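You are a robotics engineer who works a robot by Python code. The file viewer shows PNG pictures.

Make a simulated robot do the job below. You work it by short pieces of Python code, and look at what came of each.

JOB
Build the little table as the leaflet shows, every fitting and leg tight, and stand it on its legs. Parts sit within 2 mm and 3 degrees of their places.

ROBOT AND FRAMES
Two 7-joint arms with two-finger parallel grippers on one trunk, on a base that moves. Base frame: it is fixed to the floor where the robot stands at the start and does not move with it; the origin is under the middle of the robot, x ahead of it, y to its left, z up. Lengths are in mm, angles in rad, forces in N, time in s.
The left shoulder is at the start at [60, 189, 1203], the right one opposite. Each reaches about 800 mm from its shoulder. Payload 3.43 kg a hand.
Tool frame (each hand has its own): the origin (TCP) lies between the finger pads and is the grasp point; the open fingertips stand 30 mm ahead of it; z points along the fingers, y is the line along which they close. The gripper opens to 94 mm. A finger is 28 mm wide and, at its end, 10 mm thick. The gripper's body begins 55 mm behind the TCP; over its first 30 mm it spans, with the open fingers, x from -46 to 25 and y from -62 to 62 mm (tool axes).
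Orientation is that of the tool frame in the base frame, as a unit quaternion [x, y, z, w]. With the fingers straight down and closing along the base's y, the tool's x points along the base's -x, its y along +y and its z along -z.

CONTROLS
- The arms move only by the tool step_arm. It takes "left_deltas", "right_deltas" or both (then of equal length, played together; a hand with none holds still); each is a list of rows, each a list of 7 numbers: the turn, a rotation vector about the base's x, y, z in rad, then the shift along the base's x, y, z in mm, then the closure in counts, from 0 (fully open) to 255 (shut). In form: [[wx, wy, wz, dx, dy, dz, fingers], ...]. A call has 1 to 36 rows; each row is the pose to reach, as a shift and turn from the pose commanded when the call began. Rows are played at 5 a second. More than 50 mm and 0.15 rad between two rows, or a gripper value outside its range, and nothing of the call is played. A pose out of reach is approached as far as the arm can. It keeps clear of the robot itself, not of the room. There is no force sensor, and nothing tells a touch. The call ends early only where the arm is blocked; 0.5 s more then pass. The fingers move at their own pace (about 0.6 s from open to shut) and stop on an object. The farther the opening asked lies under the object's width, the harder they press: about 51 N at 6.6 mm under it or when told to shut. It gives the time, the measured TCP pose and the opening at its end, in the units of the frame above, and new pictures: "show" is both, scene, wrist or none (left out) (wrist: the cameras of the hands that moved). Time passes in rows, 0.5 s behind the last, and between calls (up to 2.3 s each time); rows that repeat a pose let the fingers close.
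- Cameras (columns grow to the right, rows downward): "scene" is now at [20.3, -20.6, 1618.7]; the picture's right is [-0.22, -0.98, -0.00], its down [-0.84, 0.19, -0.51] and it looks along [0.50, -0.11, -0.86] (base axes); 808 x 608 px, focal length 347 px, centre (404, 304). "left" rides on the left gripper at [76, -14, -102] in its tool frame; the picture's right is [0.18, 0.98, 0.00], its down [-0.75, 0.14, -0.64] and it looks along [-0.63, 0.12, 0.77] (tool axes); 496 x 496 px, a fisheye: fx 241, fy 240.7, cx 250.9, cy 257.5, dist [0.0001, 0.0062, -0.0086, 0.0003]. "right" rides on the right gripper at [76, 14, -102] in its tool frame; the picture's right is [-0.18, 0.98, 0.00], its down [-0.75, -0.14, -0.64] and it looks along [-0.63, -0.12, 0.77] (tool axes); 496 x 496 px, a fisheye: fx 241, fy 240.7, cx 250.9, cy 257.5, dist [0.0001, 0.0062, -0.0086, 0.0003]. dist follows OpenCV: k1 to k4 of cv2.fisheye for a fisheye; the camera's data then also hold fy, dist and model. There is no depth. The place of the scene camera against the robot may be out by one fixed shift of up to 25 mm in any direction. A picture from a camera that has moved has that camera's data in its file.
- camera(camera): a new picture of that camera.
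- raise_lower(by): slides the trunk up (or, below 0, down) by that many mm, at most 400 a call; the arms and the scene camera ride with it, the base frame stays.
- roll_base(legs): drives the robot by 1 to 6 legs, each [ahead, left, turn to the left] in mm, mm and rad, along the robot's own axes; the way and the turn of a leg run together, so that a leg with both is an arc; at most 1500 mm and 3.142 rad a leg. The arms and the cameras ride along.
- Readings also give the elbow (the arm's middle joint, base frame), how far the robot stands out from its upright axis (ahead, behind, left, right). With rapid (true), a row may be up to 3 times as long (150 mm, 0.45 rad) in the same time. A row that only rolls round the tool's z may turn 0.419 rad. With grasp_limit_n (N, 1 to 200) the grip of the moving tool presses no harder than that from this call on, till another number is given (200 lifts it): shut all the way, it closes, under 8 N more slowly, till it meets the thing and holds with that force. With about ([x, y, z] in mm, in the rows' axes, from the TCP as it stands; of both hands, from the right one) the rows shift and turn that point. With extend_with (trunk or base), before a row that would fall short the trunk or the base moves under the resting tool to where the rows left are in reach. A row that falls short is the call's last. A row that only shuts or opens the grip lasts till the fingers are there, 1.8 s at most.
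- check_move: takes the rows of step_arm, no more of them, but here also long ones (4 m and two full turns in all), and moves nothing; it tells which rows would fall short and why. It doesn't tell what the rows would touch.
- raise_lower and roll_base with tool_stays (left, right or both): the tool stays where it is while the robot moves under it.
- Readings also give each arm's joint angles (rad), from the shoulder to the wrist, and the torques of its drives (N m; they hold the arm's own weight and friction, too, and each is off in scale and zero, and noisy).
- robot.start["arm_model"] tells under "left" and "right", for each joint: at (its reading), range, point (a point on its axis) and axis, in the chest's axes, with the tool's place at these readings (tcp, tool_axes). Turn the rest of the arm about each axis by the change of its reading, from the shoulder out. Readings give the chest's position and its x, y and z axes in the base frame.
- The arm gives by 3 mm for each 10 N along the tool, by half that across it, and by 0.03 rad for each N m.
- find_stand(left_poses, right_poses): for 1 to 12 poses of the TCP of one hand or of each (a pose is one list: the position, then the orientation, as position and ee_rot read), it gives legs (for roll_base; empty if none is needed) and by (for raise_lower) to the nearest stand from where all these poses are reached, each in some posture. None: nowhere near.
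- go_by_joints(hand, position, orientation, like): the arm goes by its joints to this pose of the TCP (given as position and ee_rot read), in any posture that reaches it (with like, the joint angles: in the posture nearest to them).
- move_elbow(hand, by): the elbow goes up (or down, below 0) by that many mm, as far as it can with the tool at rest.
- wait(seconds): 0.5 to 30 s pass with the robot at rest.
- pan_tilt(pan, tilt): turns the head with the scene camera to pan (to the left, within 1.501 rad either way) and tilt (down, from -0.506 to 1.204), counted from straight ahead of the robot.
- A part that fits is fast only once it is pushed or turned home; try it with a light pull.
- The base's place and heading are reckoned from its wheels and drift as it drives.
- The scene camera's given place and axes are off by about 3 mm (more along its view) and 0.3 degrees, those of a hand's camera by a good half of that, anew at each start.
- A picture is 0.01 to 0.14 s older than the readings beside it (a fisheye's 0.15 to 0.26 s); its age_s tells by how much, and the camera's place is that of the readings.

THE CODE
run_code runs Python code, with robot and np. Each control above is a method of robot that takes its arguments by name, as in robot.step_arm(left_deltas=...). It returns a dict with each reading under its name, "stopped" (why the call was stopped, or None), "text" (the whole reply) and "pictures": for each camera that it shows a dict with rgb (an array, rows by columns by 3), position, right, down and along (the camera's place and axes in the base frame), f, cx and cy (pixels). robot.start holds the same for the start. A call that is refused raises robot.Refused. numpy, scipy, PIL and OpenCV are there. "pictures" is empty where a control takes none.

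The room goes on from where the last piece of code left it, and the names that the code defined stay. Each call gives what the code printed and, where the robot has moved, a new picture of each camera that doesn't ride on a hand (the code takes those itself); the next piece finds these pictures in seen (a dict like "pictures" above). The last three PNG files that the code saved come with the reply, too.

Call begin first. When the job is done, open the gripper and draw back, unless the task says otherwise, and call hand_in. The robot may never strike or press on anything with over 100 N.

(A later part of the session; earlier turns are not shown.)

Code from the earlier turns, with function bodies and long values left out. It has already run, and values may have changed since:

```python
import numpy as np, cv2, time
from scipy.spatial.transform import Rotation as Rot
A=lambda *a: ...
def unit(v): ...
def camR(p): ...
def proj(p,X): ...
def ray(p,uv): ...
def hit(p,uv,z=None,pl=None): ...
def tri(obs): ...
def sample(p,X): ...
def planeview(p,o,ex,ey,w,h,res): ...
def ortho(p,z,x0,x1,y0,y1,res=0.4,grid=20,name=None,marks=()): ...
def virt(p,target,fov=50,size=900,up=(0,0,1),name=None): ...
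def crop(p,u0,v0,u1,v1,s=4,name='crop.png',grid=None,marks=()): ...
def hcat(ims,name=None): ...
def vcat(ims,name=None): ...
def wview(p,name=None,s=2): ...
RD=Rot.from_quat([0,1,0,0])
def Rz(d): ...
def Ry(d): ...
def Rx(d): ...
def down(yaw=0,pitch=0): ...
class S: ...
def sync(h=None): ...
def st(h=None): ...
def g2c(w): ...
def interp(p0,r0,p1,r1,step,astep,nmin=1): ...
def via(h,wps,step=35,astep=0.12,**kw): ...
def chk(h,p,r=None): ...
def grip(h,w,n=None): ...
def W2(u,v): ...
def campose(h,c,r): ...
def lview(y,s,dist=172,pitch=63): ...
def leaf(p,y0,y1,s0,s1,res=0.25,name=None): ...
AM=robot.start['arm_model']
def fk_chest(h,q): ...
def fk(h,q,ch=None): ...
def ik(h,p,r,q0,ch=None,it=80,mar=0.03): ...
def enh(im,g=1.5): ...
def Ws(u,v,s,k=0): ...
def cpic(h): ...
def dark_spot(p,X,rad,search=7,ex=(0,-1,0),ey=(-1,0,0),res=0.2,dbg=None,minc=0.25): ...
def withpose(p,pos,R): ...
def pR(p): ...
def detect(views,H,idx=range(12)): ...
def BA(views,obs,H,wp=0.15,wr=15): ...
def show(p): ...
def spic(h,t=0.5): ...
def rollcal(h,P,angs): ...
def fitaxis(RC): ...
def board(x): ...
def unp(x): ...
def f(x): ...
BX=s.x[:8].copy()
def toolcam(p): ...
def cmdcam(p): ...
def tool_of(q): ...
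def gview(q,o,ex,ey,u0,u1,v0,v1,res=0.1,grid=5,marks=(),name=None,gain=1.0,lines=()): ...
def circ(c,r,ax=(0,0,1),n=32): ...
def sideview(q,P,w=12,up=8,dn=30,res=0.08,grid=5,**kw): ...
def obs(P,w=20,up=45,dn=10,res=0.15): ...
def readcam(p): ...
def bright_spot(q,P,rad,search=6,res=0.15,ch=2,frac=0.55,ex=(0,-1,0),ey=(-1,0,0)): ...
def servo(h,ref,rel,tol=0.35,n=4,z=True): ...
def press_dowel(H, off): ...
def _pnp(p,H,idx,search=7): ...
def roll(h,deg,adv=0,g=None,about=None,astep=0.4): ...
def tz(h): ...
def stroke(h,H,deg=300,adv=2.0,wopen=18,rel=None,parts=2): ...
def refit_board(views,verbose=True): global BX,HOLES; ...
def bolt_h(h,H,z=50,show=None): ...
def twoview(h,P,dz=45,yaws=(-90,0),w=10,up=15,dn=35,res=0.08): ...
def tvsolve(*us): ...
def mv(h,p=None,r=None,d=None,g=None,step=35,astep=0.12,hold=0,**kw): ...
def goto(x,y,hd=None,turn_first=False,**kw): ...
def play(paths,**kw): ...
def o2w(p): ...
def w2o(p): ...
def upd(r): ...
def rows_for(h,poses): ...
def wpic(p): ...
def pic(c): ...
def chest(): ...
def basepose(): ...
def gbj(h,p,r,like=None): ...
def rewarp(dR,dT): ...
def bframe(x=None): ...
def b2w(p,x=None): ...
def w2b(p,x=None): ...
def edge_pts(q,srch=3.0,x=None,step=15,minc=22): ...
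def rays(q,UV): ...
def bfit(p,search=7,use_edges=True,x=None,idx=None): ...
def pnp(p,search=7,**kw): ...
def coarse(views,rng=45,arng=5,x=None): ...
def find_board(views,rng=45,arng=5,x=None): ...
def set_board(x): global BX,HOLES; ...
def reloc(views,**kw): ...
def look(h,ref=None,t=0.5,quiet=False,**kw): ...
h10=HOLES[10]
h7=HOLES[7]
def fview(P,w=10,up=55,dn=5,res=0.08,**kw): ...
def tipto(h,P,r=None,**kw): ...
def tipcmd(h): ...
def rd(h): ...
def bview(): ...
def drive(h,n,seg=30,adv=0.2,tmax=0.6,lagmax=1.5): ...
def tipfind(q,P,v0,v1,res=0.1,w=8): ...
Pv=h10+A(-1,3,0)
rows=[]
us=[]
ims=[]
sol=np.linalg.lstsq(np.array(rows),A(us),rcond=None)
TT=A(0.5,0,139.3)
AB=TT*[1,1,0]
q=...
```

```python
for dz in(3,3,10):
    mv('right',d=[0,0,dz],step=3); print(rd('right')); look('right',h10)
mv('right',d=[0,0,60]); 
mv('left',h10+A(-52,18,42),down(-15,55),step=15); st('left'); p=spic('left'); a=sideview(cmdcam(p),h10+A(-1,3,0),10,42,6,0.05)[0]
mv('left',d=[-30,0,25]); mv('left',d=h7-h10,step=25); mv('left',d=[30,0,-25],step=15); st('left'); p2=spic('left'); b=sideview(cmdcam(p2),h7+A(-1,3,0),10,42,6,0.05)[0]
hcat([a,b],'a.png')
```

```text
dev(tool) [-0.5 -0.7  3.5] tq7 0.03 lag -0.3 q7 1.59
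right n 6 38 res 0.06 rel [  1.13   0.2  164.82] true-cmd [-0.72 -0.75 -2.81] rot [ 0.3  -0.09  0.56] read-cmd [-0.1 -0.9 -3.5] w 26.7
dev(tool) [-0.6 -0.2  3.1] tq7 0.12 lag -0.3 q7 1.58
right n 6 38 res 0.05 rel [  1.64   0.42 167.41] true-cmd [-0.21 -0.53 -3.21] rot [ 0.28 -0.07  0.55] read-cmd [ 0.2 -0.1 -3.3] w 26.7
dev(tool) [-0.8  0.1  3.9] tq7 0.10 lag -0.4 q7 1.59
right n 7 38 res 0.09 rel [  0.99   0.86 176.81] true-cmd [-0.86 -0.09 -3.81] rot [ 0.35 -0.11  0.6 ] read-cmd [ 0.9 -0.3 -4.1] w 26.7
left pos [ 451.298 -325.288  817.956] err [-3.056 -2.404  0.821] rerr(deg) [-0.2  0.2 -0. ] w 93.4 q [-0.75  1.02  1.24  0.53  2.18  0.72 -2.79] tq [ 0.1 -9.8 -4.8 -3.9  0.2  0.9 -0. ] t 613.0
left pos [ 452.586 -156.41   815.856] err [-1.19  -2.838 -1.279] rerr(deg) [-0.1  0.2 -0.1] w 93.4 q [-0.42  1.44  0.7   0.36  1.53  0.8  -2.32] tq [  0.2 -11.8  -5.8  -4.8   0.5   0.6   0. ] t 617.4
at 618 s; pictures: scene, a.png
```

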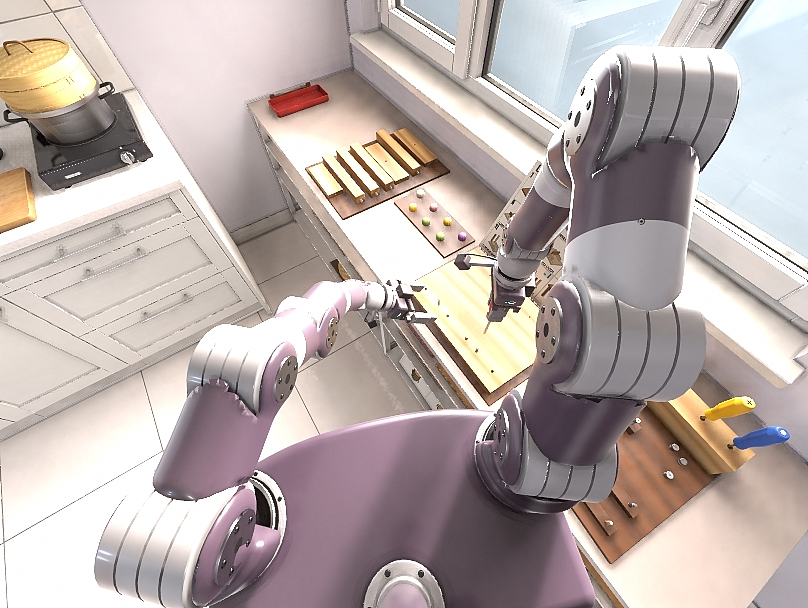

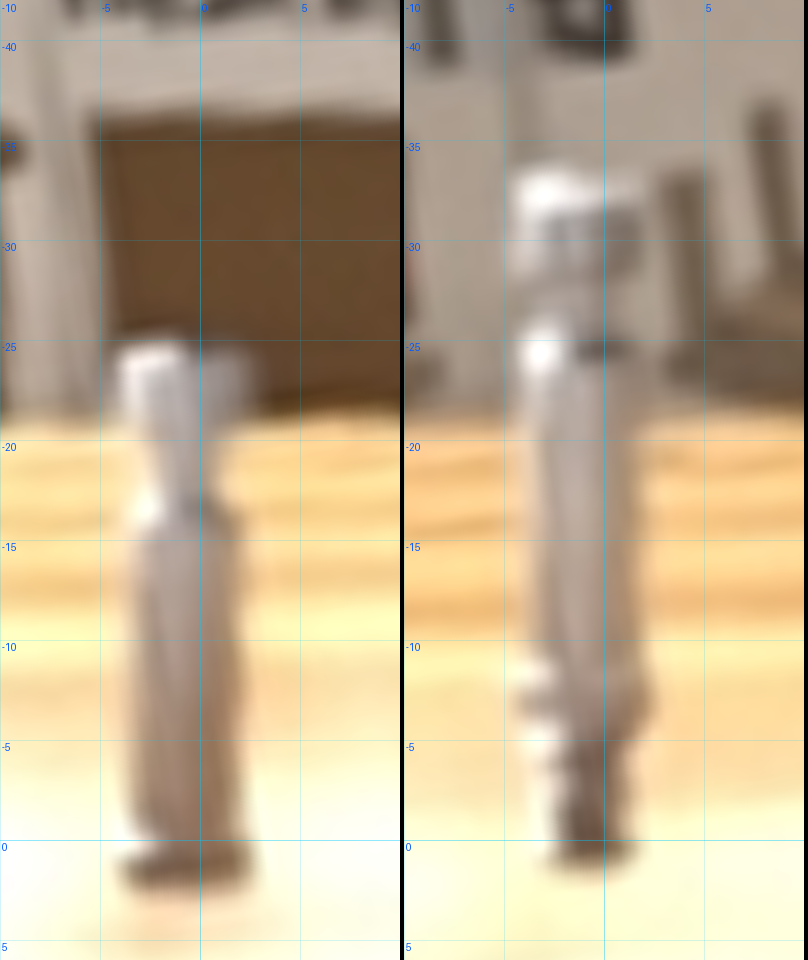

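```python
def absorb(h,n=1):
    T,R,q=look(h,quiet=True); print('absorb',(T-S.cp[h]).round(2),np.degrees((R*S.cr[h].inv()).as_rotvec()).round(2),q['n'],q['ne']); S.cp[h]=T; S.cr[h]=R
def yaw_of(h): return np.degrees((S.cr[h]*RD.inv()).as_rotvec()[2])
absorb('right')
mv('left',h7+A(-85,35,75),down(-15,45),step=15)
mv('right',h7+A(0,0,230),down(yaw_of('right'),0)); mv('right',r=down(90,0),astep=0.3); st('right')
tipto('right',h7+A(0,0,40),step=12); ims=[];im2=[]
for d in(0,-90):
    roll('right',d); T,R,q=look('right',h7); ims.append(fview(h7+A(-1,3,0),up=55,dn=-15,res=0.1)); ims.append(gview(toolcam(q),[0,0,0],[0,-1,0],[0,0,1],-10,10,125,165,0.1))
st('right'); print(S.fr); hcat(ims,'a.png')
```

```text
absorb [ 0.13 -1.47 -3.27] [0.41 0.02 0.6 ] 7 49
right pos [ 506.3   -169.915 1004.256] err [ 0.524  1.657 -0.879] rerr(deg) [ 0.2  0.2 -0.5] w 26.7 q [ 0.07  0.72  0.23  1.55  0.    0.63 -0.43] tq [  0.5 -17.   -7.7  -3.6  -0.4  -0.1   0.1] t 623.4
right n 5 43 res 0.09 rel [ -1.14   0.29 179.53] true-cmd [-1.14 -0.21  0.23] rot [ 0.35  0.05 -0.18] read-cmd [ 0.4  1.6 -0.9] w 26.7
right n 3 48 res 0.46 rel [ -2.48   0.   178.85] true-cmd [-2.48 -0.5  -0.45] rot [0.03 0.18 0.11] read-cmd [ 1.   1.  -0.1] w 26.7
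right pos [ 506.796 -170.035  954.356] err [ 1.02   1.037 -0.079] rerr(deg) [ 0.1  0.7 -0.2] w 26.7 q [ 0.08  0.82  0.29  1.48  0.02  0.55 -2.02] tq [  0.8 -17.4  -7.5  -3.2  -0.4  -0.2   0.1] t 627.5
[-0.229 -0.973  0.   ]
at 628 s; pictures: scene, a.png
```

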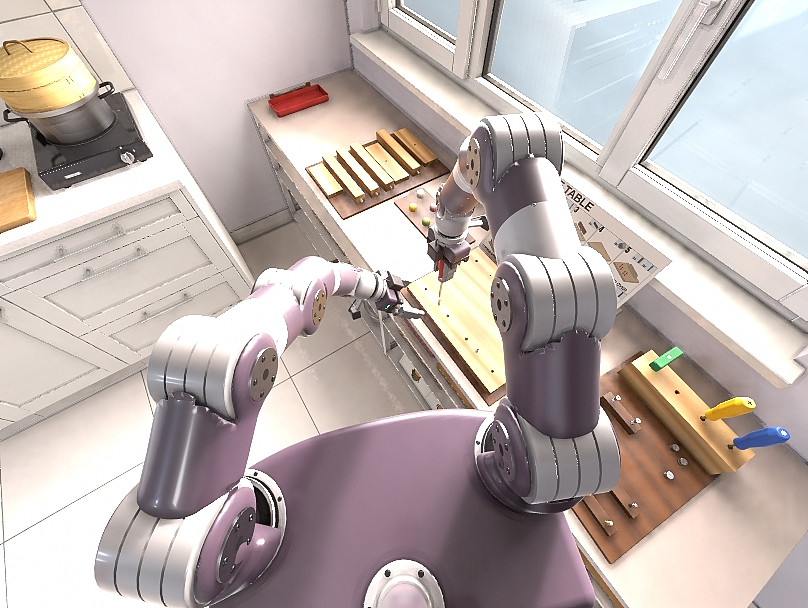

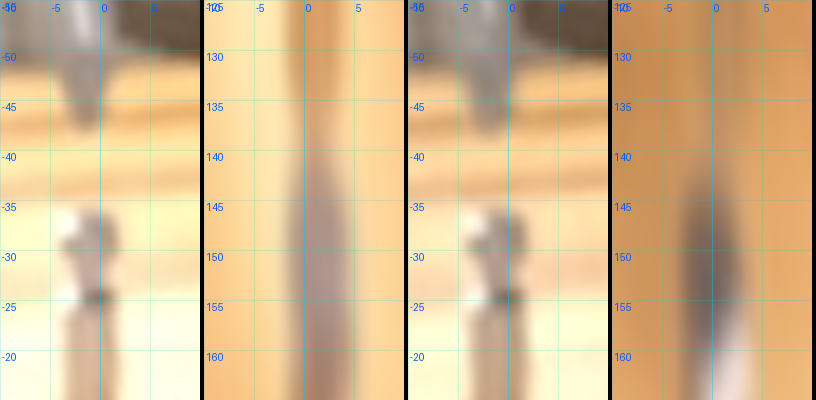

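```python
mv('right',d=[1.2,-0.7,-3],step=3); upd(robot.wait(seconds=0.5))
def bview(H): return fview(H+A(-1,3,0),up=45,dn=5,res=0.1)
ims=[bview(h7)]
mv('right',d=[0,0,-11],step=2.5); print(rd('right'))
for k in range(4):
    if k: roll('right',-240,0,about=AB,astep=0.14)
    for j in range(2):
        ok=roll('right',120,0.83,about=AB,astep=0.14); print(rd('right'),S.w['right'])
    upd(robot.wait(seconds=0.5)); ims.append(bview(h7))
    if not ok: break
hcat(ims,'a.png')
```

```text
dev(tool) [-0.1 -1.9 -3.2] tq7 0.10 lag 0.3 q7 -2.02
dev(tool) [-1.6  0.6 -2.5] tq7 0.23 lag -0.3 q7 0.09 26.7
dev(tool) [ 1.2  1.7 -3.2] tq7 0.17 lag -0.0 q7 2.18 26.7
dev(tool) [-1.4  1.6 -2.5] tq7 0.25 lag -0.0 q7 0.09 26.7
dev(tool) [ 2.5  1.1 -2.4] tq7 0.23 lag -0.0 q7 2.20 26.7
dev(tool) [-0.1  0.7 -4.1] tq7 0.09 lag -0.0 q7 0.09 26.7
dev(tool) [ 1.4  0.6 -2.1] tq7 0.16 lag -0.0 q7 2.19 26.7
dev(tool) [-1.5  0.8 -1.4] tq7 0.08 lag 0.3 q7 0.11 26.7
dev(tool) [ 0.7 -0.9 -2.4] tq7 0.24 lag -0.1 q7 2.19 26.7
at 679 s; pictures: scene, a.png
```

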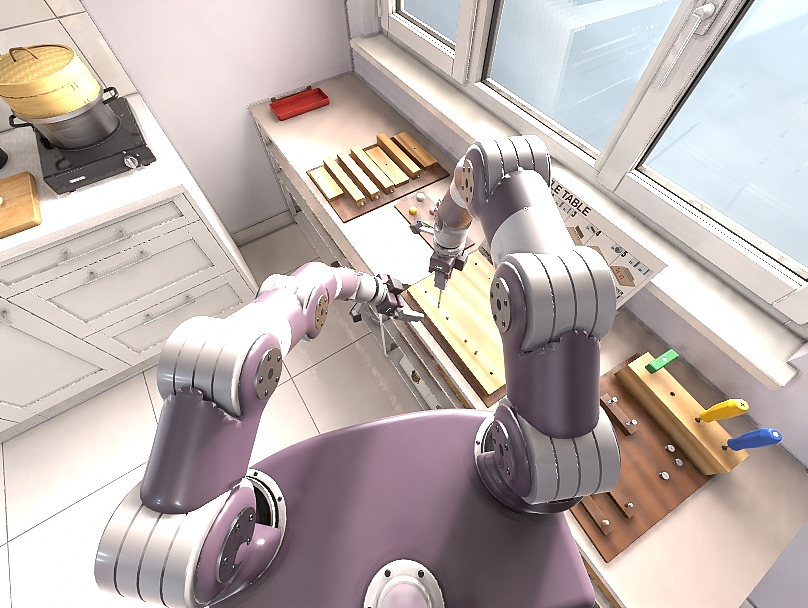

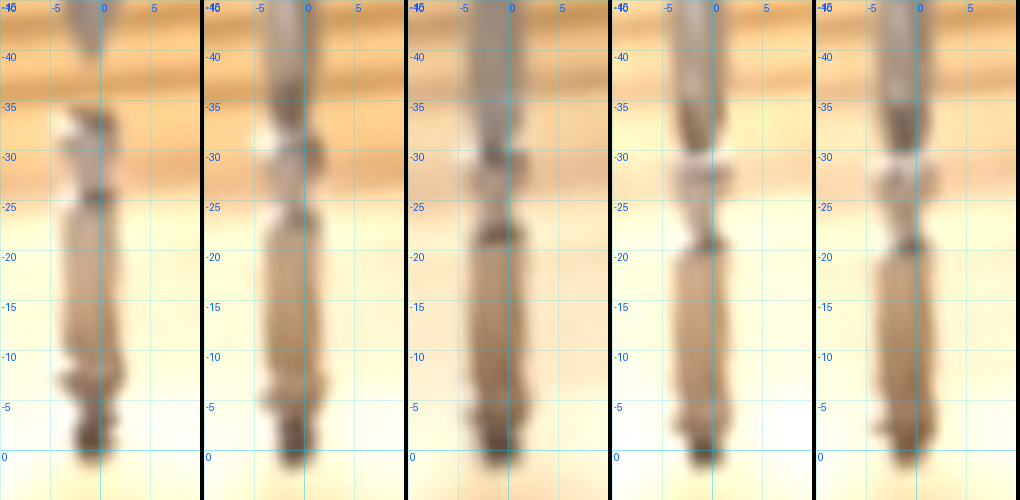

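```python
def devz(h): return -S.cr[h].inv().apply(S.pos[h]-S.cp[h])[2]
def preload(h,want,maxstep=4):
    e=float(np.clip(want-devz(h),-maxstep,maxstep))
    if abs(e)>0.8: mv(h,d=S.cr[h].apply([0,0,e]),step=2)
def drive(h,n,seg=30,adv=0.2,pre=8.5,lagmax=1.3,lag0=0.0):
    for j in range(n):
        preload(h,pre,2.5); ok=roll(h,seg,adv,about=AB,astep=0.14); print(rd(h),S.w[h])
        if not ok or tz(h)-lag0<-lagmax: return True
    return False
ims=[]
preload('right',8.5); 
for k in range(3):
    roll('right',-240,0,about=AB,astep=0.14); l0=tz('right'); print('back',rd('right'))
    t=drive('right',4 if k==0 else 8,60 if k==0 else 30,0.4 if k==0 else 0.2,lag0=0.3)
    upd(robot.wait(seconds=0.5)); ims.append(bview(h7)); look('right',h7)
    if t: break
hcat(ims,'a.png')
```

```text
back dev(tool) [-1.7 -1.1 -4.7] tq7 0.09 lag 0.5 q7 -1.99
dev(tool) [-1.6 -0.4 -6.6] tq7 0.28 lag -0.1 q7 -0.96 26.6
dev(tool) [-0.9  2.4 -9.4] tq7 0.33 lag -0.4 q7 0.10 26.7
dev(tool) [ 1.1  2.3 -7.8] tq7 0.33 lag 0.2 q7 1.15 26.7
dev(tool) [ 2.7  0.7 -7.8] tq7 0.29 lag -0.0 q7 2.20 26.7
right n 5 47 res 0.05 rel [  0.21   0.06 157.63] true-cmd [-1.74  0.69  8.11] rot [-0.03 -0.14  0.1 ] read-cmd [-0.7  2.8  7.7] w 26.7
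back dev(tool) [-0.4 -2.8 -7.7] tq7 0.08 lag 0.5 q7 -2.00
dev(tool) [-1.9 -1.6 -8.8] tq7 0.30 lag -0.1 q7 -1.48 26.7
dev(tool) [-2.3 -0.8 -8.8] tq7 0.20 lag -0.4 q7 -0.96 26.7
dev(tool) [-2.6  1.3 -8.7] tq7 0.18 lag -0.0 q7 -0.42 26.7
dev(tool) [-1.2  1.5 -9.4] tq7 0.29 lag -0.3 q7 0.09 26.6
dev(tool) [ 0.5  1.8 -7.3] tq7 0.26 lag -0.3 q7 0.63 26.7
dev(tool) [ 1.3  1.4 -8.5] tq7 0.43 lag -0.2 q7 1.16 26.6
dev(tool) [ 1.7  0.6 -8.4] tq7 0.23 lag -0.1 q7 1.67 26.8
dev(tool) [ 2.2  1.  -8.7] tq7 1.37 lag -0.9 q7 2.17 26.9
right n 5 47 res 0.09 rel [ -0.35   0.31 157.13] true-cmd [-2.3   0.94 10.31] rot [ 0.15 -0.3   0.95] read-cmd [-1.   2.9  9.1] w 26.8
back dev(tool) [-0.5 -0.5 -8.2] tq7 0.12 lag 0.6 q7 -1.98
dev(tool) [ -2.   -1.9 -10.5] tq7 0.98 lag -0.8 q7 -1.49 26.9
dev(tool) [-1.3  0.8 -9. ] tq7 -0.02 lag 0.5 q7 -0.94 26.7
dev(tool) [-1.   0.7 -9.6] tq7 0.08 lag 0.3 q7 -0.42 26.7
STOPPED: stopped in row 4 (right hand): the arm was blocked; the commanded pose is now the measured one
TEXT: ['stopped in row 4 (right hand): the arm was blocked; the commanded pose is now the measured one']
right pos [ 507.419 -169.459  933.356] err [-0.307  1.88   9.1  ] rerr(deg) [ 0.3 -0.2  0.4] w 26.7 q [ 0.07  0.83  0.51  1.28 -0.01  0.51  0.09] tq [  1.  -15.4  -6.5  -2.3  -0.5   0.1   0. ] t 729.0
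dev(tool) [0. 0. 0.] tq7 0.04 lag 0.0 q7 0.09 26.7
right n 5 33 res 0.10 rel [  0.35   1.34 158.12] true-cmd [-1.3  -0.77 -0.1 ] rot [-0.07  0.2   0.36] read-cmd [-0.1 -0.1  0. ] w 26.7
at 730 s; pictures: scene, a.png
```

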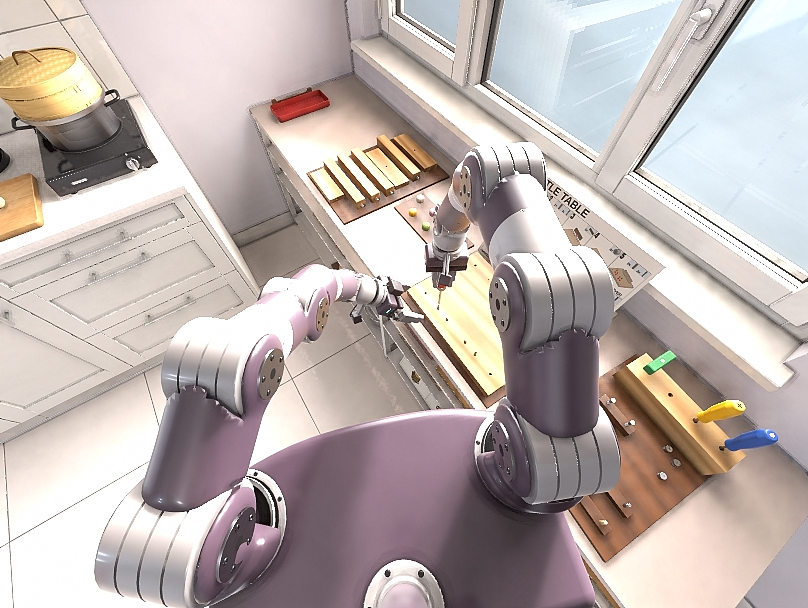

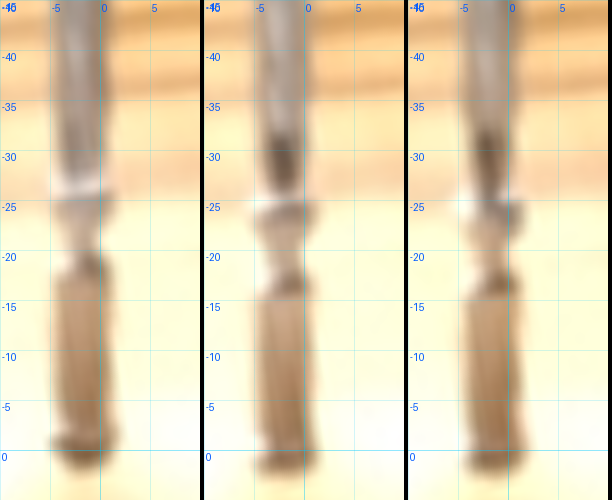

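```python
mv('right',d=[0,0,25],step=5); absorb('right')
via('left',[(h7+A(-160,35,130),down(-10,30)),([200,-200,1000],down(40,10))])
TT=A(0.5,0,134)
mv('right',h7+A(0,0,240),down(yaw_of('right'),0))
RH=A(814,-684,820)
via('right',[([680,-500,1030],down(30,0)),(RH+A(0,0,134+60),down(0,0))]); mv('right',RH+A(0,0,134+22),step=15)
vs=[]
for yaw in(-60,30):
    mv('right',r=down(yaw,0),astep=0.3); vs.append(cmdcam(spic('right')))
o=[dark_spot(q,RH,4.5,search=6) for q in vs]; print(o)
if all(o): print(tri([(q,x[1]) for q,x in zip(vs,o)]))
hcat([gview(toolcam(q),[0,0,0],[0,-1,0],[0,0,1],-12,12,110,185,0.12) for q in vs],'a.png')
```

```text
absorb [-1.07 -1.53 -1.78] [-0.05  0.11  0.14] 6 40
[(array([ 813.008, -687.   ,  820.   ]), array([246.982, 160.976]), np.float64(4.795420806686784)), (array([ 812.727, -684.546,  820.   ]), array([248.648, 157.673]), np.float64(5.03400089000994))]
(array([ 812.   , -685.25 ,  824.803]), [0.66, 0.66])
at 745 s; pictures: scene, a.png
```

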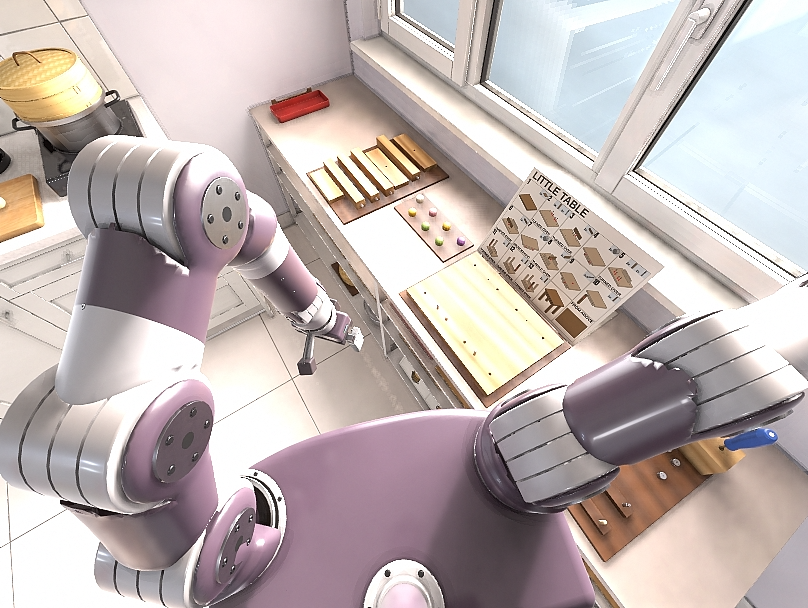

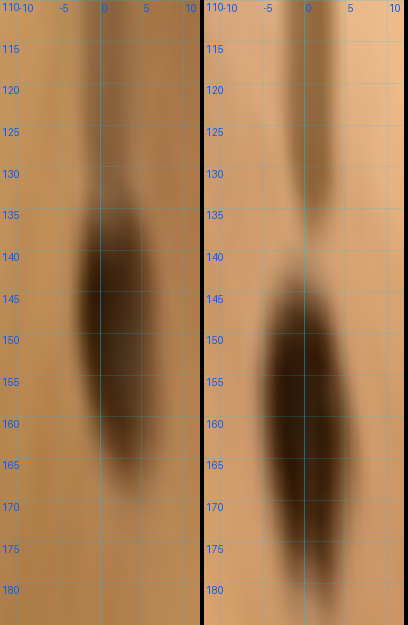

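```python
TT=A(0.5,-0.7,134); RH=A(812.0,-685.2,823)
mv('right',r=down(-4,0),astep=0.3); tipto('right',RH+A(0,0,8),step=8); tipto('right',RH+A(0,0,-10),step=4); print(rd('right'))
if devz('right')<3:
    tipto('right',RH+A(0,0,-52),step=8); print(rd('right'))
    for k in range(5):
        mv('right',d=[0,0,-3],step=3); print(rd('right'),S.cp['right'][2])
        if devz('right')>2: break
    grip('right',52); mv('right',d=[0,0,115],step=20); p=spic('right'); wview(p,'a.png',1.3)
```

```text
dev(tool) [-1.6  1.4  0.5] tq7 0.03 lag -0.0 q7 -0.14
dev(tool) [-0.7  0.9  0.9] tq7 0.04 lag -0.0 q7 -0.13
dev(tool) [-0.2  2.   0.2] tq7 0.10 lag -0.2 q7 -0.14 902.0
dev(tool) [-0.9  0.8  1.7] tq7 0.04 lag -0.2 q7 -0.14 899.0
dev(tool) [-0.5  1.3  0.5] tq7 0.03 lag -0.2 q7 -0.13 896.0
dev(tool) [0.1 1.1 0.6] tq7 0.09 lag -0.2 q7 -0.13 893.0
dev(tool) [-0.7  0.8 -0.9] tq7 0.05 lag -0.0 q7 -0.13 890.0
at 755 s; pictures: scene, a.png
```

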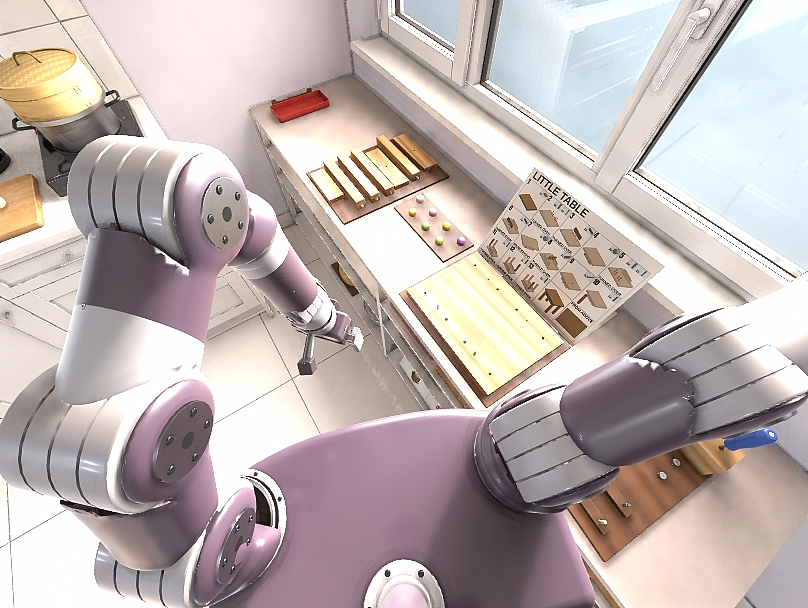

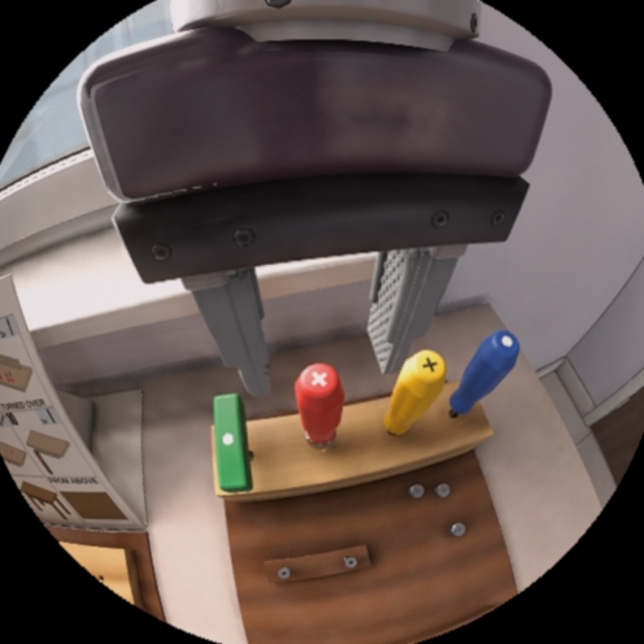

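```python
C2=A(680.5,-801,763)
via('right',[([700,-720,1000],down(-4,0)),(C2+A(0,0,90),down(-4,0))]); grip('right',60)
cv=[]
for yaw,off in((0,A(45,0,52)),(-90,A(0,-45,52))):
    mv('right',C2+off*[0,0,1]+A(0,0,20),down(yaw,0)); mv('right',C2+off*[0.3,0.3,0.7]); cv.append(cmdcam(spic('right')))
st('right')
hcat([gview(q,C2,[0,-1,0],[-1,0,0],-16,16,-16,16,0.05) for q in cv],'a.png')
hcat([wview(q,s=1.5) for q in cv],'b.png')
```

```text
right pos [ 680.709 -814.008  799.656] err [0.209 0.492 0.256] rerr(deg) [-0.4  0.3 -0.1] w 59.5 q [ 1.79  1.21  0.53  1.02 -0.02  0.38  1.01] tq [  0.7 -17.8  -6.2  -2.2  -0.3  -0.2   0. ] t 765.7
at 766 s; pictures: scene, a.png, b.png
```

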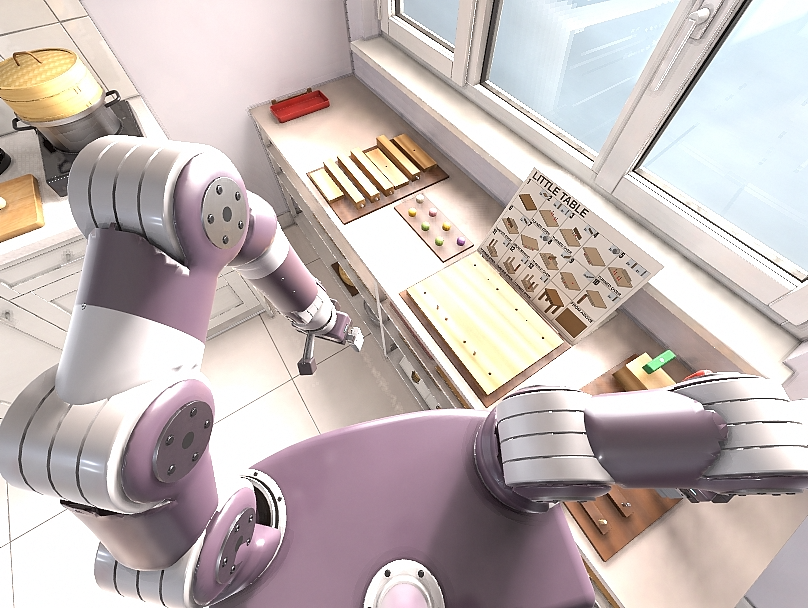

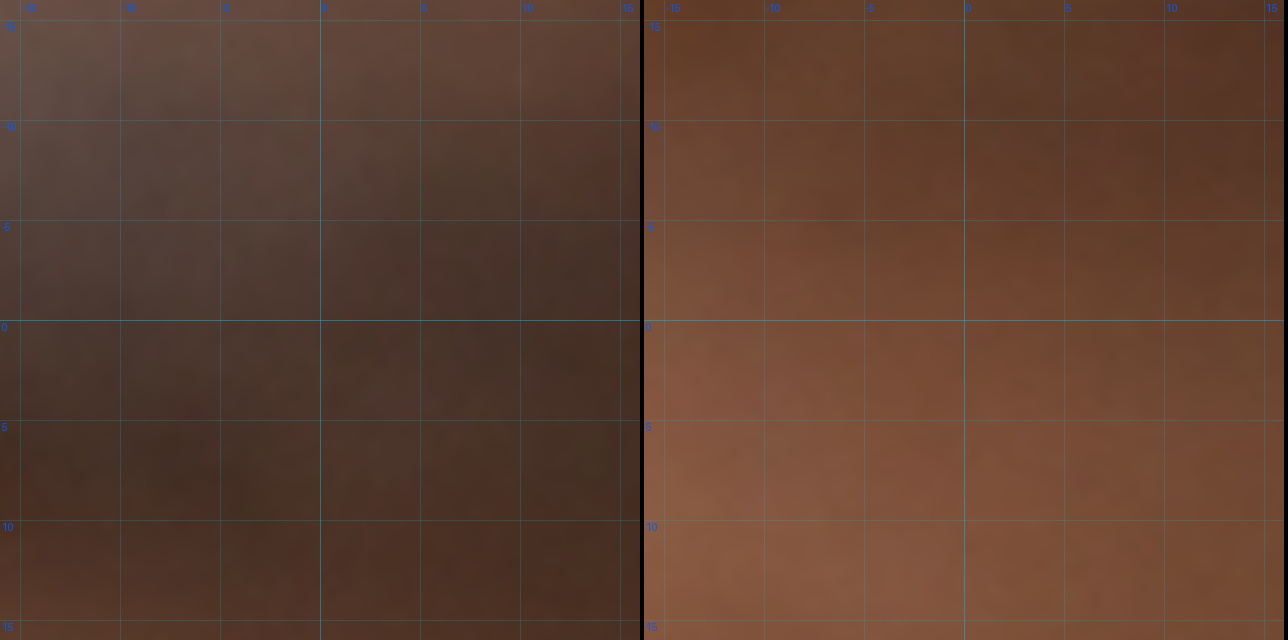

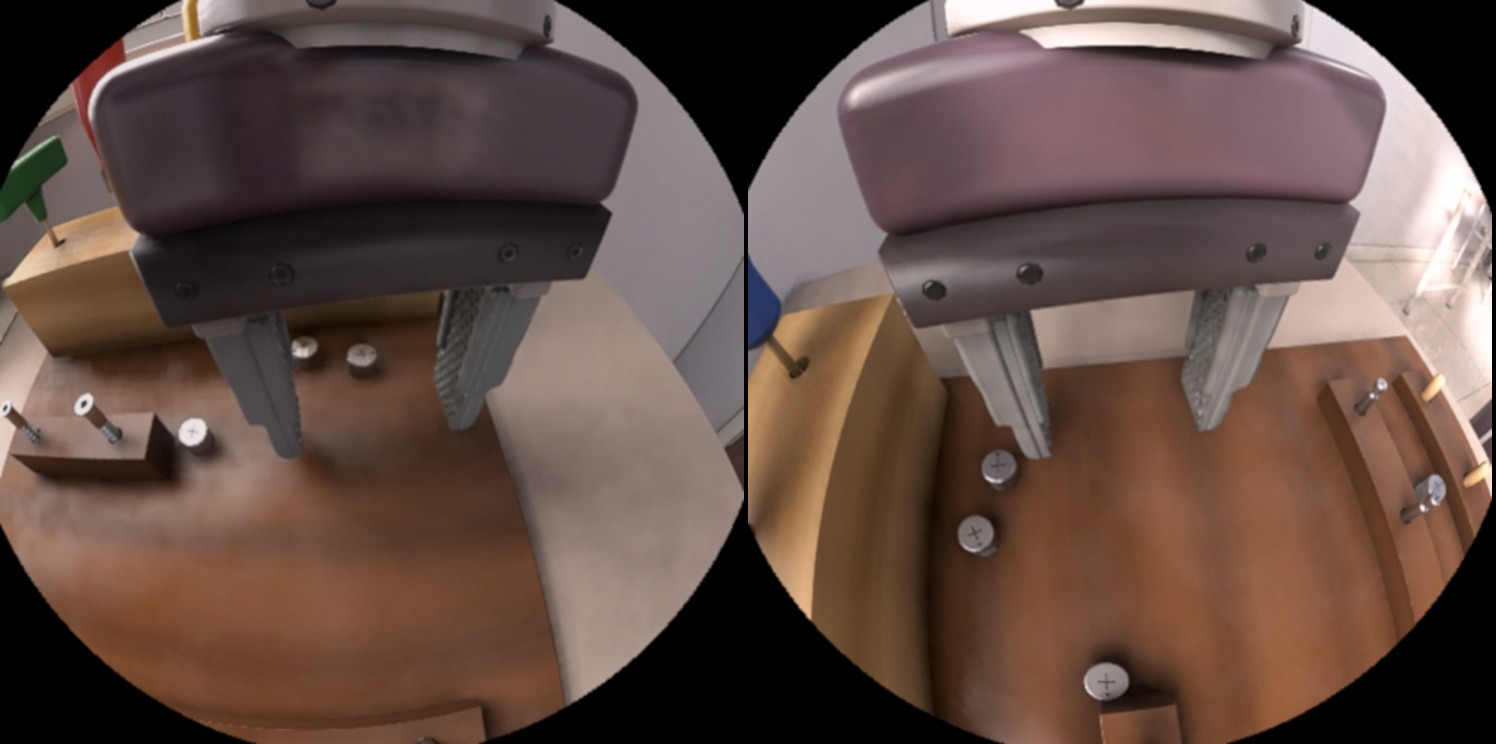

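```python
pret=cmdcam(p)
mv('right',d=[0,0,70],step=20)
for k,(a,b) in {'c3':((305,347),(976,533)),'c4':((362,353),(999,465)),'c2':((194,431),(1106,680))}.items():
    print(k,tri([(cv[0],Ws(*a,1.5)),(cv[1],Ws(*b,1.5,1))]))
for k,a in {'c3':(417,490),'c4':(443,489),'c2':(458,528),'s2':(351,562),'s1':(284,573)}.items(): print(k,hit(pret,Ws(*a,1.3),763 if k[0]=='c' else 806))
print(cv[0]['cp'],cv[0]['tcp'],cv[0]['q'])
hcat([ortho(q,763,640,780,-860,-660,0.3,20) for q in (pret,cv[0])],'a.png')
```

```text
c3 (array([ 746.377, -775.269,  762.841]), [0.45, 0.45])
c4 (array([ 734.539, -803.541,  765.449]), [0.49, 0.49])
c2 (array([ 706.423, -713.2  ,  757.681]), [2.72, 2.72])
c3 [ 745.595 -775.616  763.   ]
c4 [ 735.137 -804.267  763.   ]
c2 [ 685.038 -804.469  763.   ]
s2 [ 697.903 -682.595  806.   ]
s1 [ 701.963 -623.449  806.   ]
[ 694.  -801.   799.4] [ 694.957 -800.254  799.456] [ 1.752  1.216  0.52   1.018  0.003  0.38  -0.538]
at 767 s; pictures: scene, a.png
```

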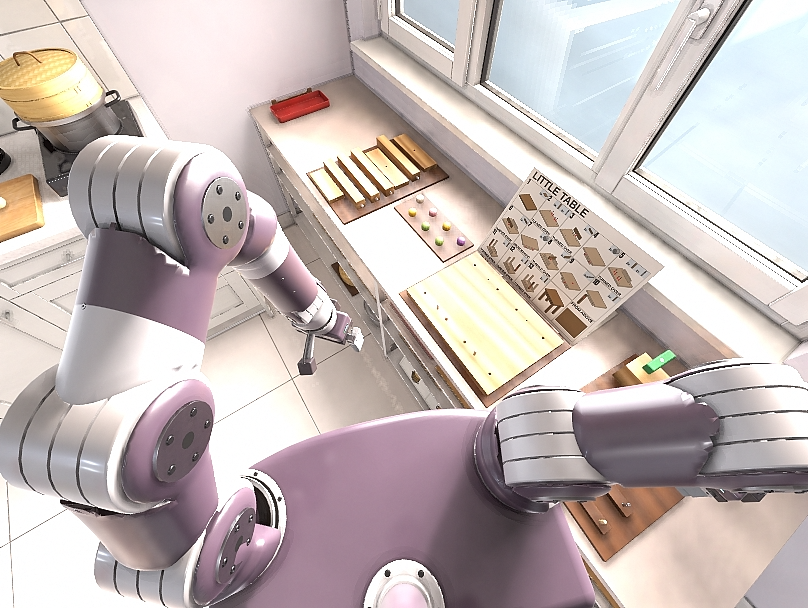

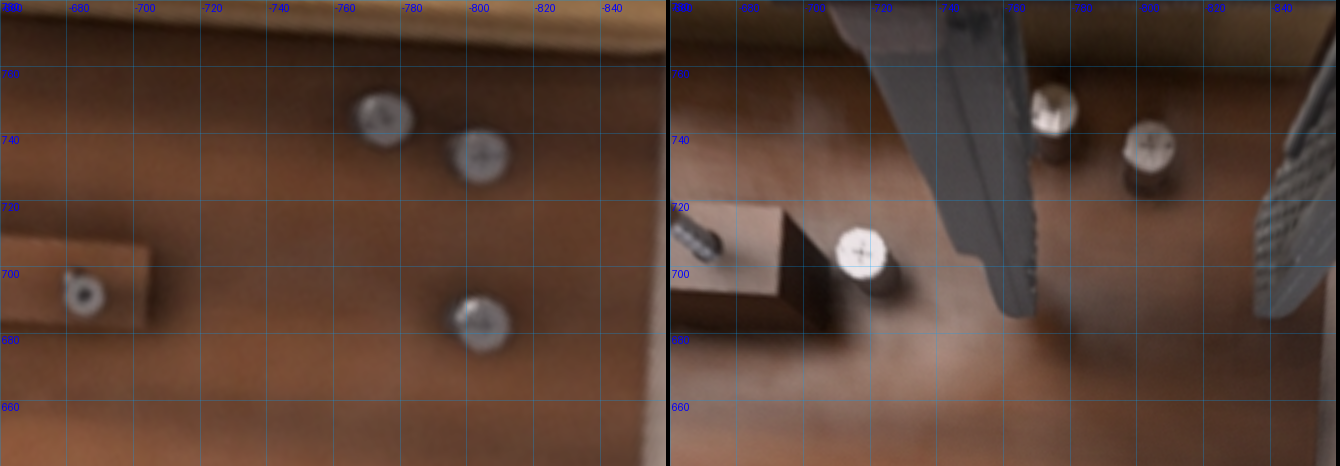

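```python
C2=A(703,-717,763.5);C3=A(746.2,-775.4,763.5);C4=A(735,-803.8,763.5)
hcat([gview(cv[1],c,[0,-1,0],[-1,0,0],-16,14,-14,14,0.06) for c in (C2,C3,C4)],'a.png')
```

```text
at 767 s; pictures: a.png
```

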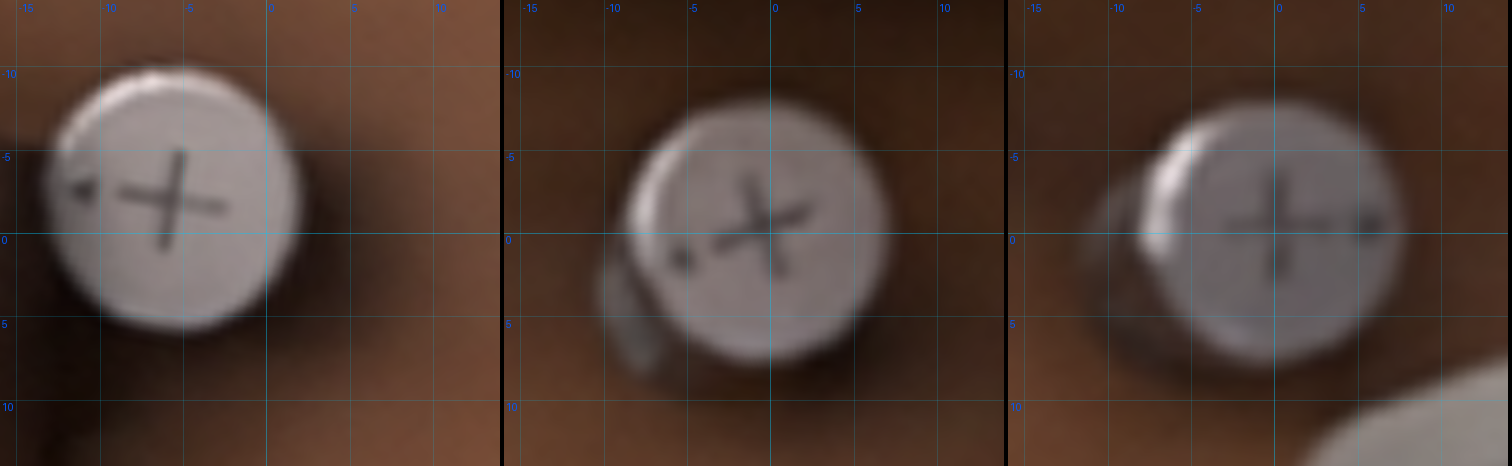

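```python
def rel(p,yaw=0,pitch=0):
    b=basepose(); R=Rot.from_euler('z',b[2]); return A(b[0],b[1],0)+R.apply(A(p)),R*down(yaw,pitch)
def tuck(hands=('left','right'),z=1050):
    for h in hands:
        p,r=rel([360,200 if h=='left' else -200,z]); 
        if S.cp[h][2]<z-60: mv(h,[S.cp[h][0],S.cp[h][1],z-40])
        mv(h,p,r)
via('right',[([640,-780,900],down(-45,0)),([600,-650,1020],down(0,0)),([560,-400,1040],down(50,0))]); tuck(); st()
goto(70,-560); goto(70,-230,0,turn_first=True)
def reloc_here(h='right',z=960,**kw):
    vs=[]; c=A(BX[0],BX[1],0)
    for P,r in ((c+A(-20,-20,z),down(0,0)),(c+A(-50,20,z),down(0,5))):
        mv(h,P,r); vs.append(spic(h))
    reloc(vs,**kw); return vs
vs=reloc_here('right',980)
```

```text
left pos [  60.3   -161.212 1050.256] err [-2.742 -3.341  0.256] rerr(deg) [ 0.3  0.2 -0. ] w 93.4 q [ 0.03  0.3   0.34  2.14 -0.01  0.35 -0.02] tq [ 0.  -6.4 -4.8 -3.3 -0.   0.   0. ] t 775.9
right pos [ 439.762 -295.215 1050.556] err [2.053 2.746 0.556] rerr(deg) [ 0.3 -0.8 -0.3] w 59.5 q [ 0.04  0.18  0.56  1.99 -0.03  0.4  -0.01] tq [  1.  -10.5  -6.2  -2.4  -0.3  -0.2   0.1] t 775.9
base [  67.391 -564.095    1.214] chest [68.7, -556.2, 1239.0]
base [  76.606 -230.601   -0.044] chest [72.2, -228.2, 1239.6]
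coarse [  2.71  14.   -27.    -3.  ]
[[-0.04 -0.51 -0.2   0.05  5.   71.  ]
 [ 0.19  0.24 -0.58  0.14  6.   55.  ]]
drift [ 14.08 -27.14  -0.39  -2.91] base [  60.465 -230.919    0.007]
at 788 s; pictures: scene
```

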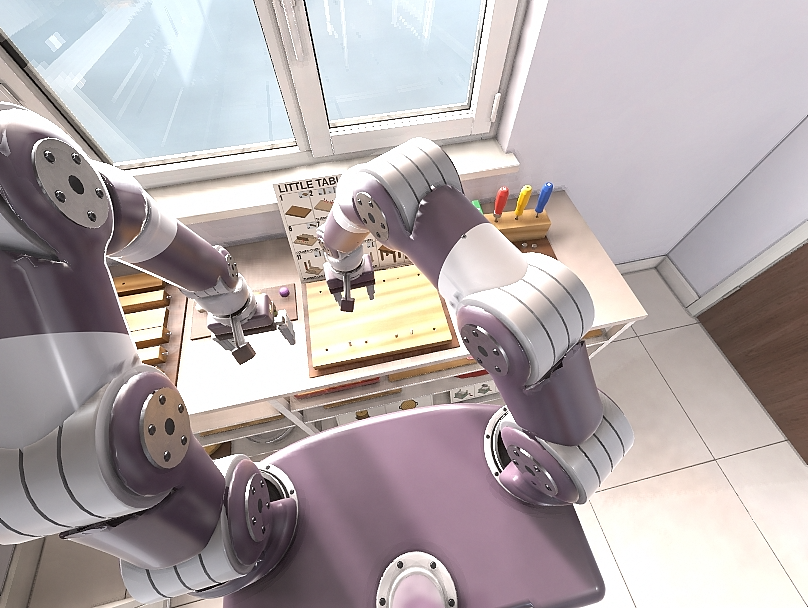

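```python
tuck(['right']); goto(100,200,0); goto(140,200); upd(robot.raise_lower(by=-90)); sync(); print(S.last['chest position'])
upd(robot.pan_tilt(pan=0.0,tilt=1.03))
mv('left',[660,440,940],down(0,0)); A1=spic('left')
mv('left',[706,420,880],down(90,0)); A2=spic('left'); st('left')
mv('left',[706,480,880],down(-90,0)); A3=spic('left'); st('left')
hcat([ortho(cmdcam(p),768,600,900,290,620,0.55,20) for p in (A2,A3)],'a.png'); wview(A1,'b.png',1.5)
```

```text
base [110.271 195.694  -0.012] chest [117.0, 198.9, 1238.3]
base [137.618 200.415  -0.008] chest [149.7, 204.2, 1239.9]
[147.5, 204.5, 1151.0]
left pos [705.607 418.083 879.545] err [-0.393 -1.917 -0.455] rerr(deg) [-0.1  0.2  0. ] w 93.4 q [0.07 1.04 0.14 1.22 0.   0.75 1.51] tq [ -0.1 -11.8  -6.9  -4.7  -0.    0.    0. ] t 803.8
left pos [704.593 479.075 878.845] err [-1.407 -0.925 -1.155] rerr(deg) [-0.   0.2  0.2] w 93.4 q [ 0.19  1.04  0.17  1.16  0.    0.77 -1.74] tq [ -0.2 -12.   -7.1  -4.8  -0.1   0.    0.1] t 810.2
at 810 s; pictures: scene, a.png, b.png
```

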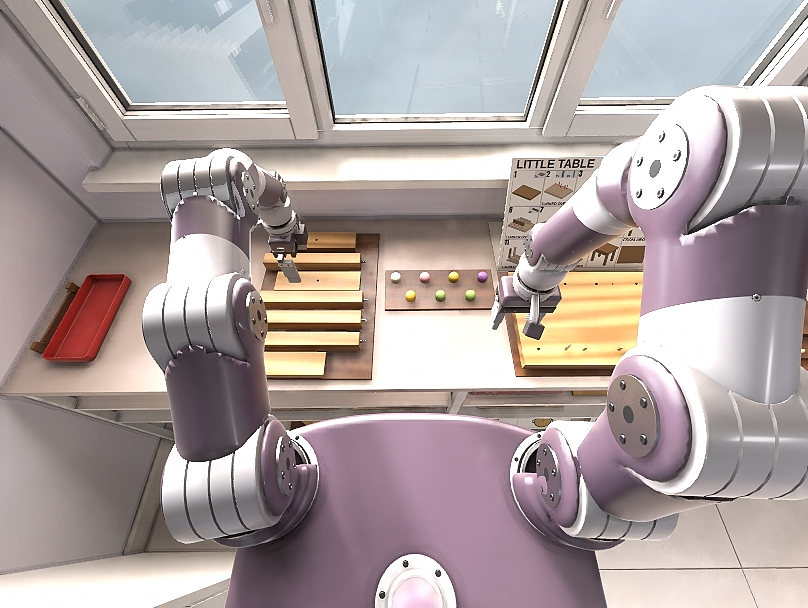

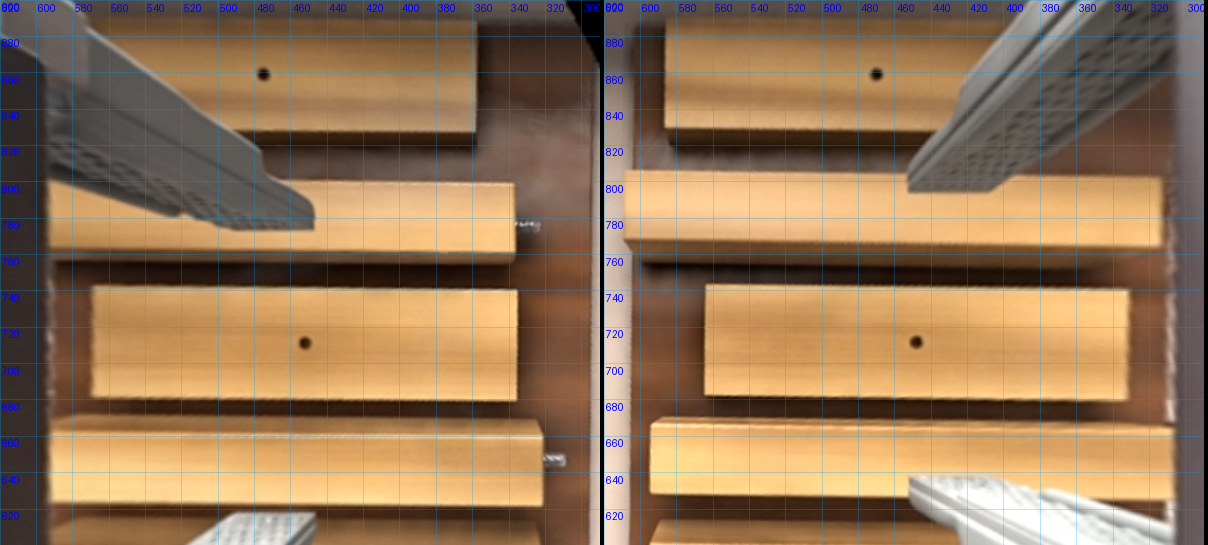

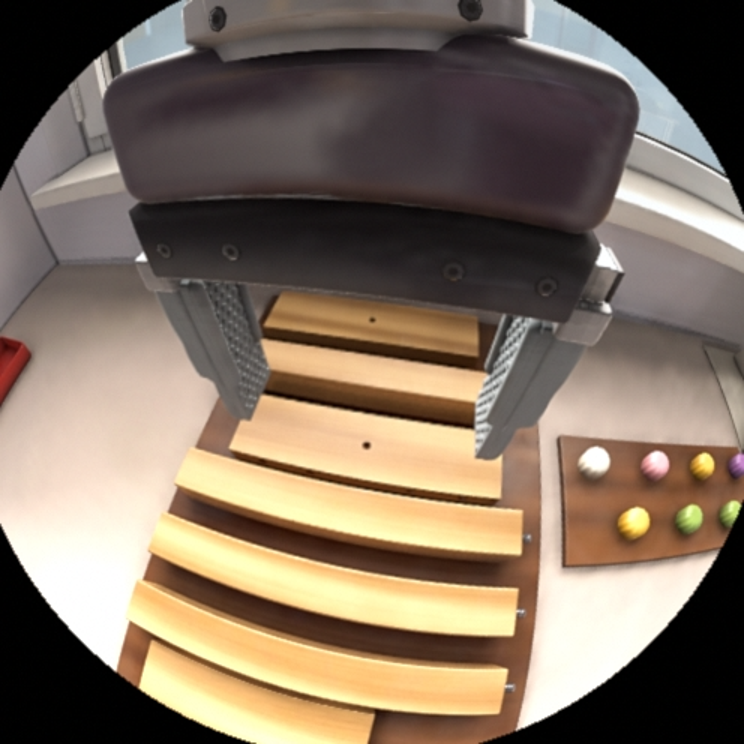

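```python
def frame(z,x):
    z=unit(z); x=A(x); x=unit(x-z*(x@z)); return Rot.from_matrix(np.stack([x,np.cross(z,x),z],1))
def ikpath(h,poses,q0,ch=None):
    q=np.array(q0); worst=0; Q=[]
    for p,r in poses:
        q,e,ea=ik(h,p,r,q,ch,it=40); worst=max(worst,e+ea*5); Q.append(q)
    return Q,worst
print(tri([(cmdcam(p),dark_spot(cmdcam(p),[711.5,450.5,769],3.5)[1]) for p in (A1,A2,A3)]))
b=basepose()
for yaw,sx in((90,1),(-90,-1)):
    q0,e,ea=ik('left',[711.5,420,790],down(yaw,0),[0.1,1,0.2,1.2,0,0.7,np.radians(yaw)])
    for az in(-90,-60,-40):
        z=Rz(az).apply([1,0,0]); r=frame(z,Rz(az+90).apply([sx,0,0]))
        P=A(b[0]+450,b[1]+30,950)
        Q,w=ikpath('left',interp(A(711.5,420,900),down(yaw,0),P,r,30,0.1),q0); print(yaw,az,Q[-1].round(2),round(w,1))
```

```text
(array([711.798, 450.141, 772.223]), [0.57, 0.21, 0.42])
90 -90 [-0.1   0.03  1.63  1.    1.79  0.93  1.98] 216.6
90 -60 [-0.12 -0.04  1.63  1.07  2.11  0.93  1.99] 158.3
90 -40 [-0.2  -0.13  1.63  1.25  2.59  0.93  1.78] 142.0
-90 -90 [-0.1   0.06  1.63  0.75  1.43  0.93 -0.76] 226.6
-90 -60 [-0.12 -0.04  1.63  1.07  2.11  0.93 -1.15] 158.3
-90 -40 [-0.21 -0.13  1.63  1.25  2.59  0.93 -1.37] 141.9
at 810 s; pictures: none, as the robot has not moved
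```

```python
def margin(h,q):
    lo,hi=A(AM[h]['range']).T; return float(np.minimum(q-lo,hi-q).min())
def iks(h,p,r,ch=None,n=None,neg=None):
    out=[]; c,C=ch or chest(); d=C.T@(A(p)-r.apply([0,0,205])-c)-A(AM[h]['point'][1]); a=np.arctan2(d[1],d[0])*(1 if h=='left' else -1)
    for q5,q6 in((0,0.5),(0,-0.8),(1.2,-1),(-1.2,-1),(1.5,0.6),(-1.5,0.6),(2.3,-1),(-2.3,-1)):
        if neg is not None and (q6<0)!=neg: continue
        for q7 in(-2,0,2):
            q,e,ea=ik(h,p,r,[a,0.7,0.6,1.2,q5,q6,q7],ch,it=40)
            if e<1 and ea<0.3 and not any(np.abs(q[4:]-o[4:]).max()<0.8 for o in out): out.append(q)
    return sorted(out,key=lambda q:-margin(h,q))
for yaw,sx in((90,1),(-90,-1)):
    for az in(-90,-50,0):
        z=Rz(az).apply([1,0,0]); r=frame(z,Rz(az+90).apply([sx,0,0]))
        P=A(b[0]+(450 if az<-60 else 580),b[1]+(30 if az<0 else 100),950)
        print(yaw,az,[(q.round(2),round(margin('left',q),2)) for q in iks('left',P,r)[:2]])
```

```text
90 -90 [(array([ 0.13,  0.7 ,  1.33,  0.62, -1.67, -1.62, -1.08]), 0.33)]
90 -50 [(array([ 0.  ,  0.68,  1.34,  0.63, -0.92, -1.26, -1.19]), 0.31)]
90 0 [(array([-0.27,  0.63,  1.17,  1.16,  0.29, -1.39, -1.63]), 0.49)]
-90 -90 [(array([ 0.13,  1.05,  0.44,  1.44, -1.68, -1.59,  1.78]), 0.42)]
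-90 -50 [(array([ 0.  ,  0.94,  0.65,  1.3 , -0.88, -1.41,  1.75]), 0.59)]
-90 0 [(array([-0.27,  0.72,  0.98,  1.32,  0.29, -1.46,  1.54]), 0.55)]
at 810 s; pictures: none, as the robot has not moved
```

```python
mv('left',[711.2,400,830],down(-89.4,0),g=g2c(65)); p=spic('left'); st('left'); q=cmdcam(p)
o=dark_spot(q,[711.5,450,771],3.5); print(o)
hcat([gview(q,[711.2,400,771],[0,-1,0],[-1,0,0],-80,50,-60,60,0.2,10),gview(q,[711.2,400,788],[0,-1,0],[-1,0,0],-80,50,-60,60,0.2,10)],'a.png')
```

```text
left pos [711.341 398.148 830.045] err [ 0.141 -1.852  0.045] rerr(deg) [ 0.1 -0.2  0.1] w 64.5 q [ 0.03  1.14  0.19  1.11 -0.    0.7  -1.57] tq [ -0.2 -12.4  -7.   -4.4  -0.1   0.    0. ] t 811.8
(array([711.277, 450.371, 771.   ]), array([267.186, 132.774]), np.float64(3.426427016639042))
at 812 s; pictures: scene, a.png
```

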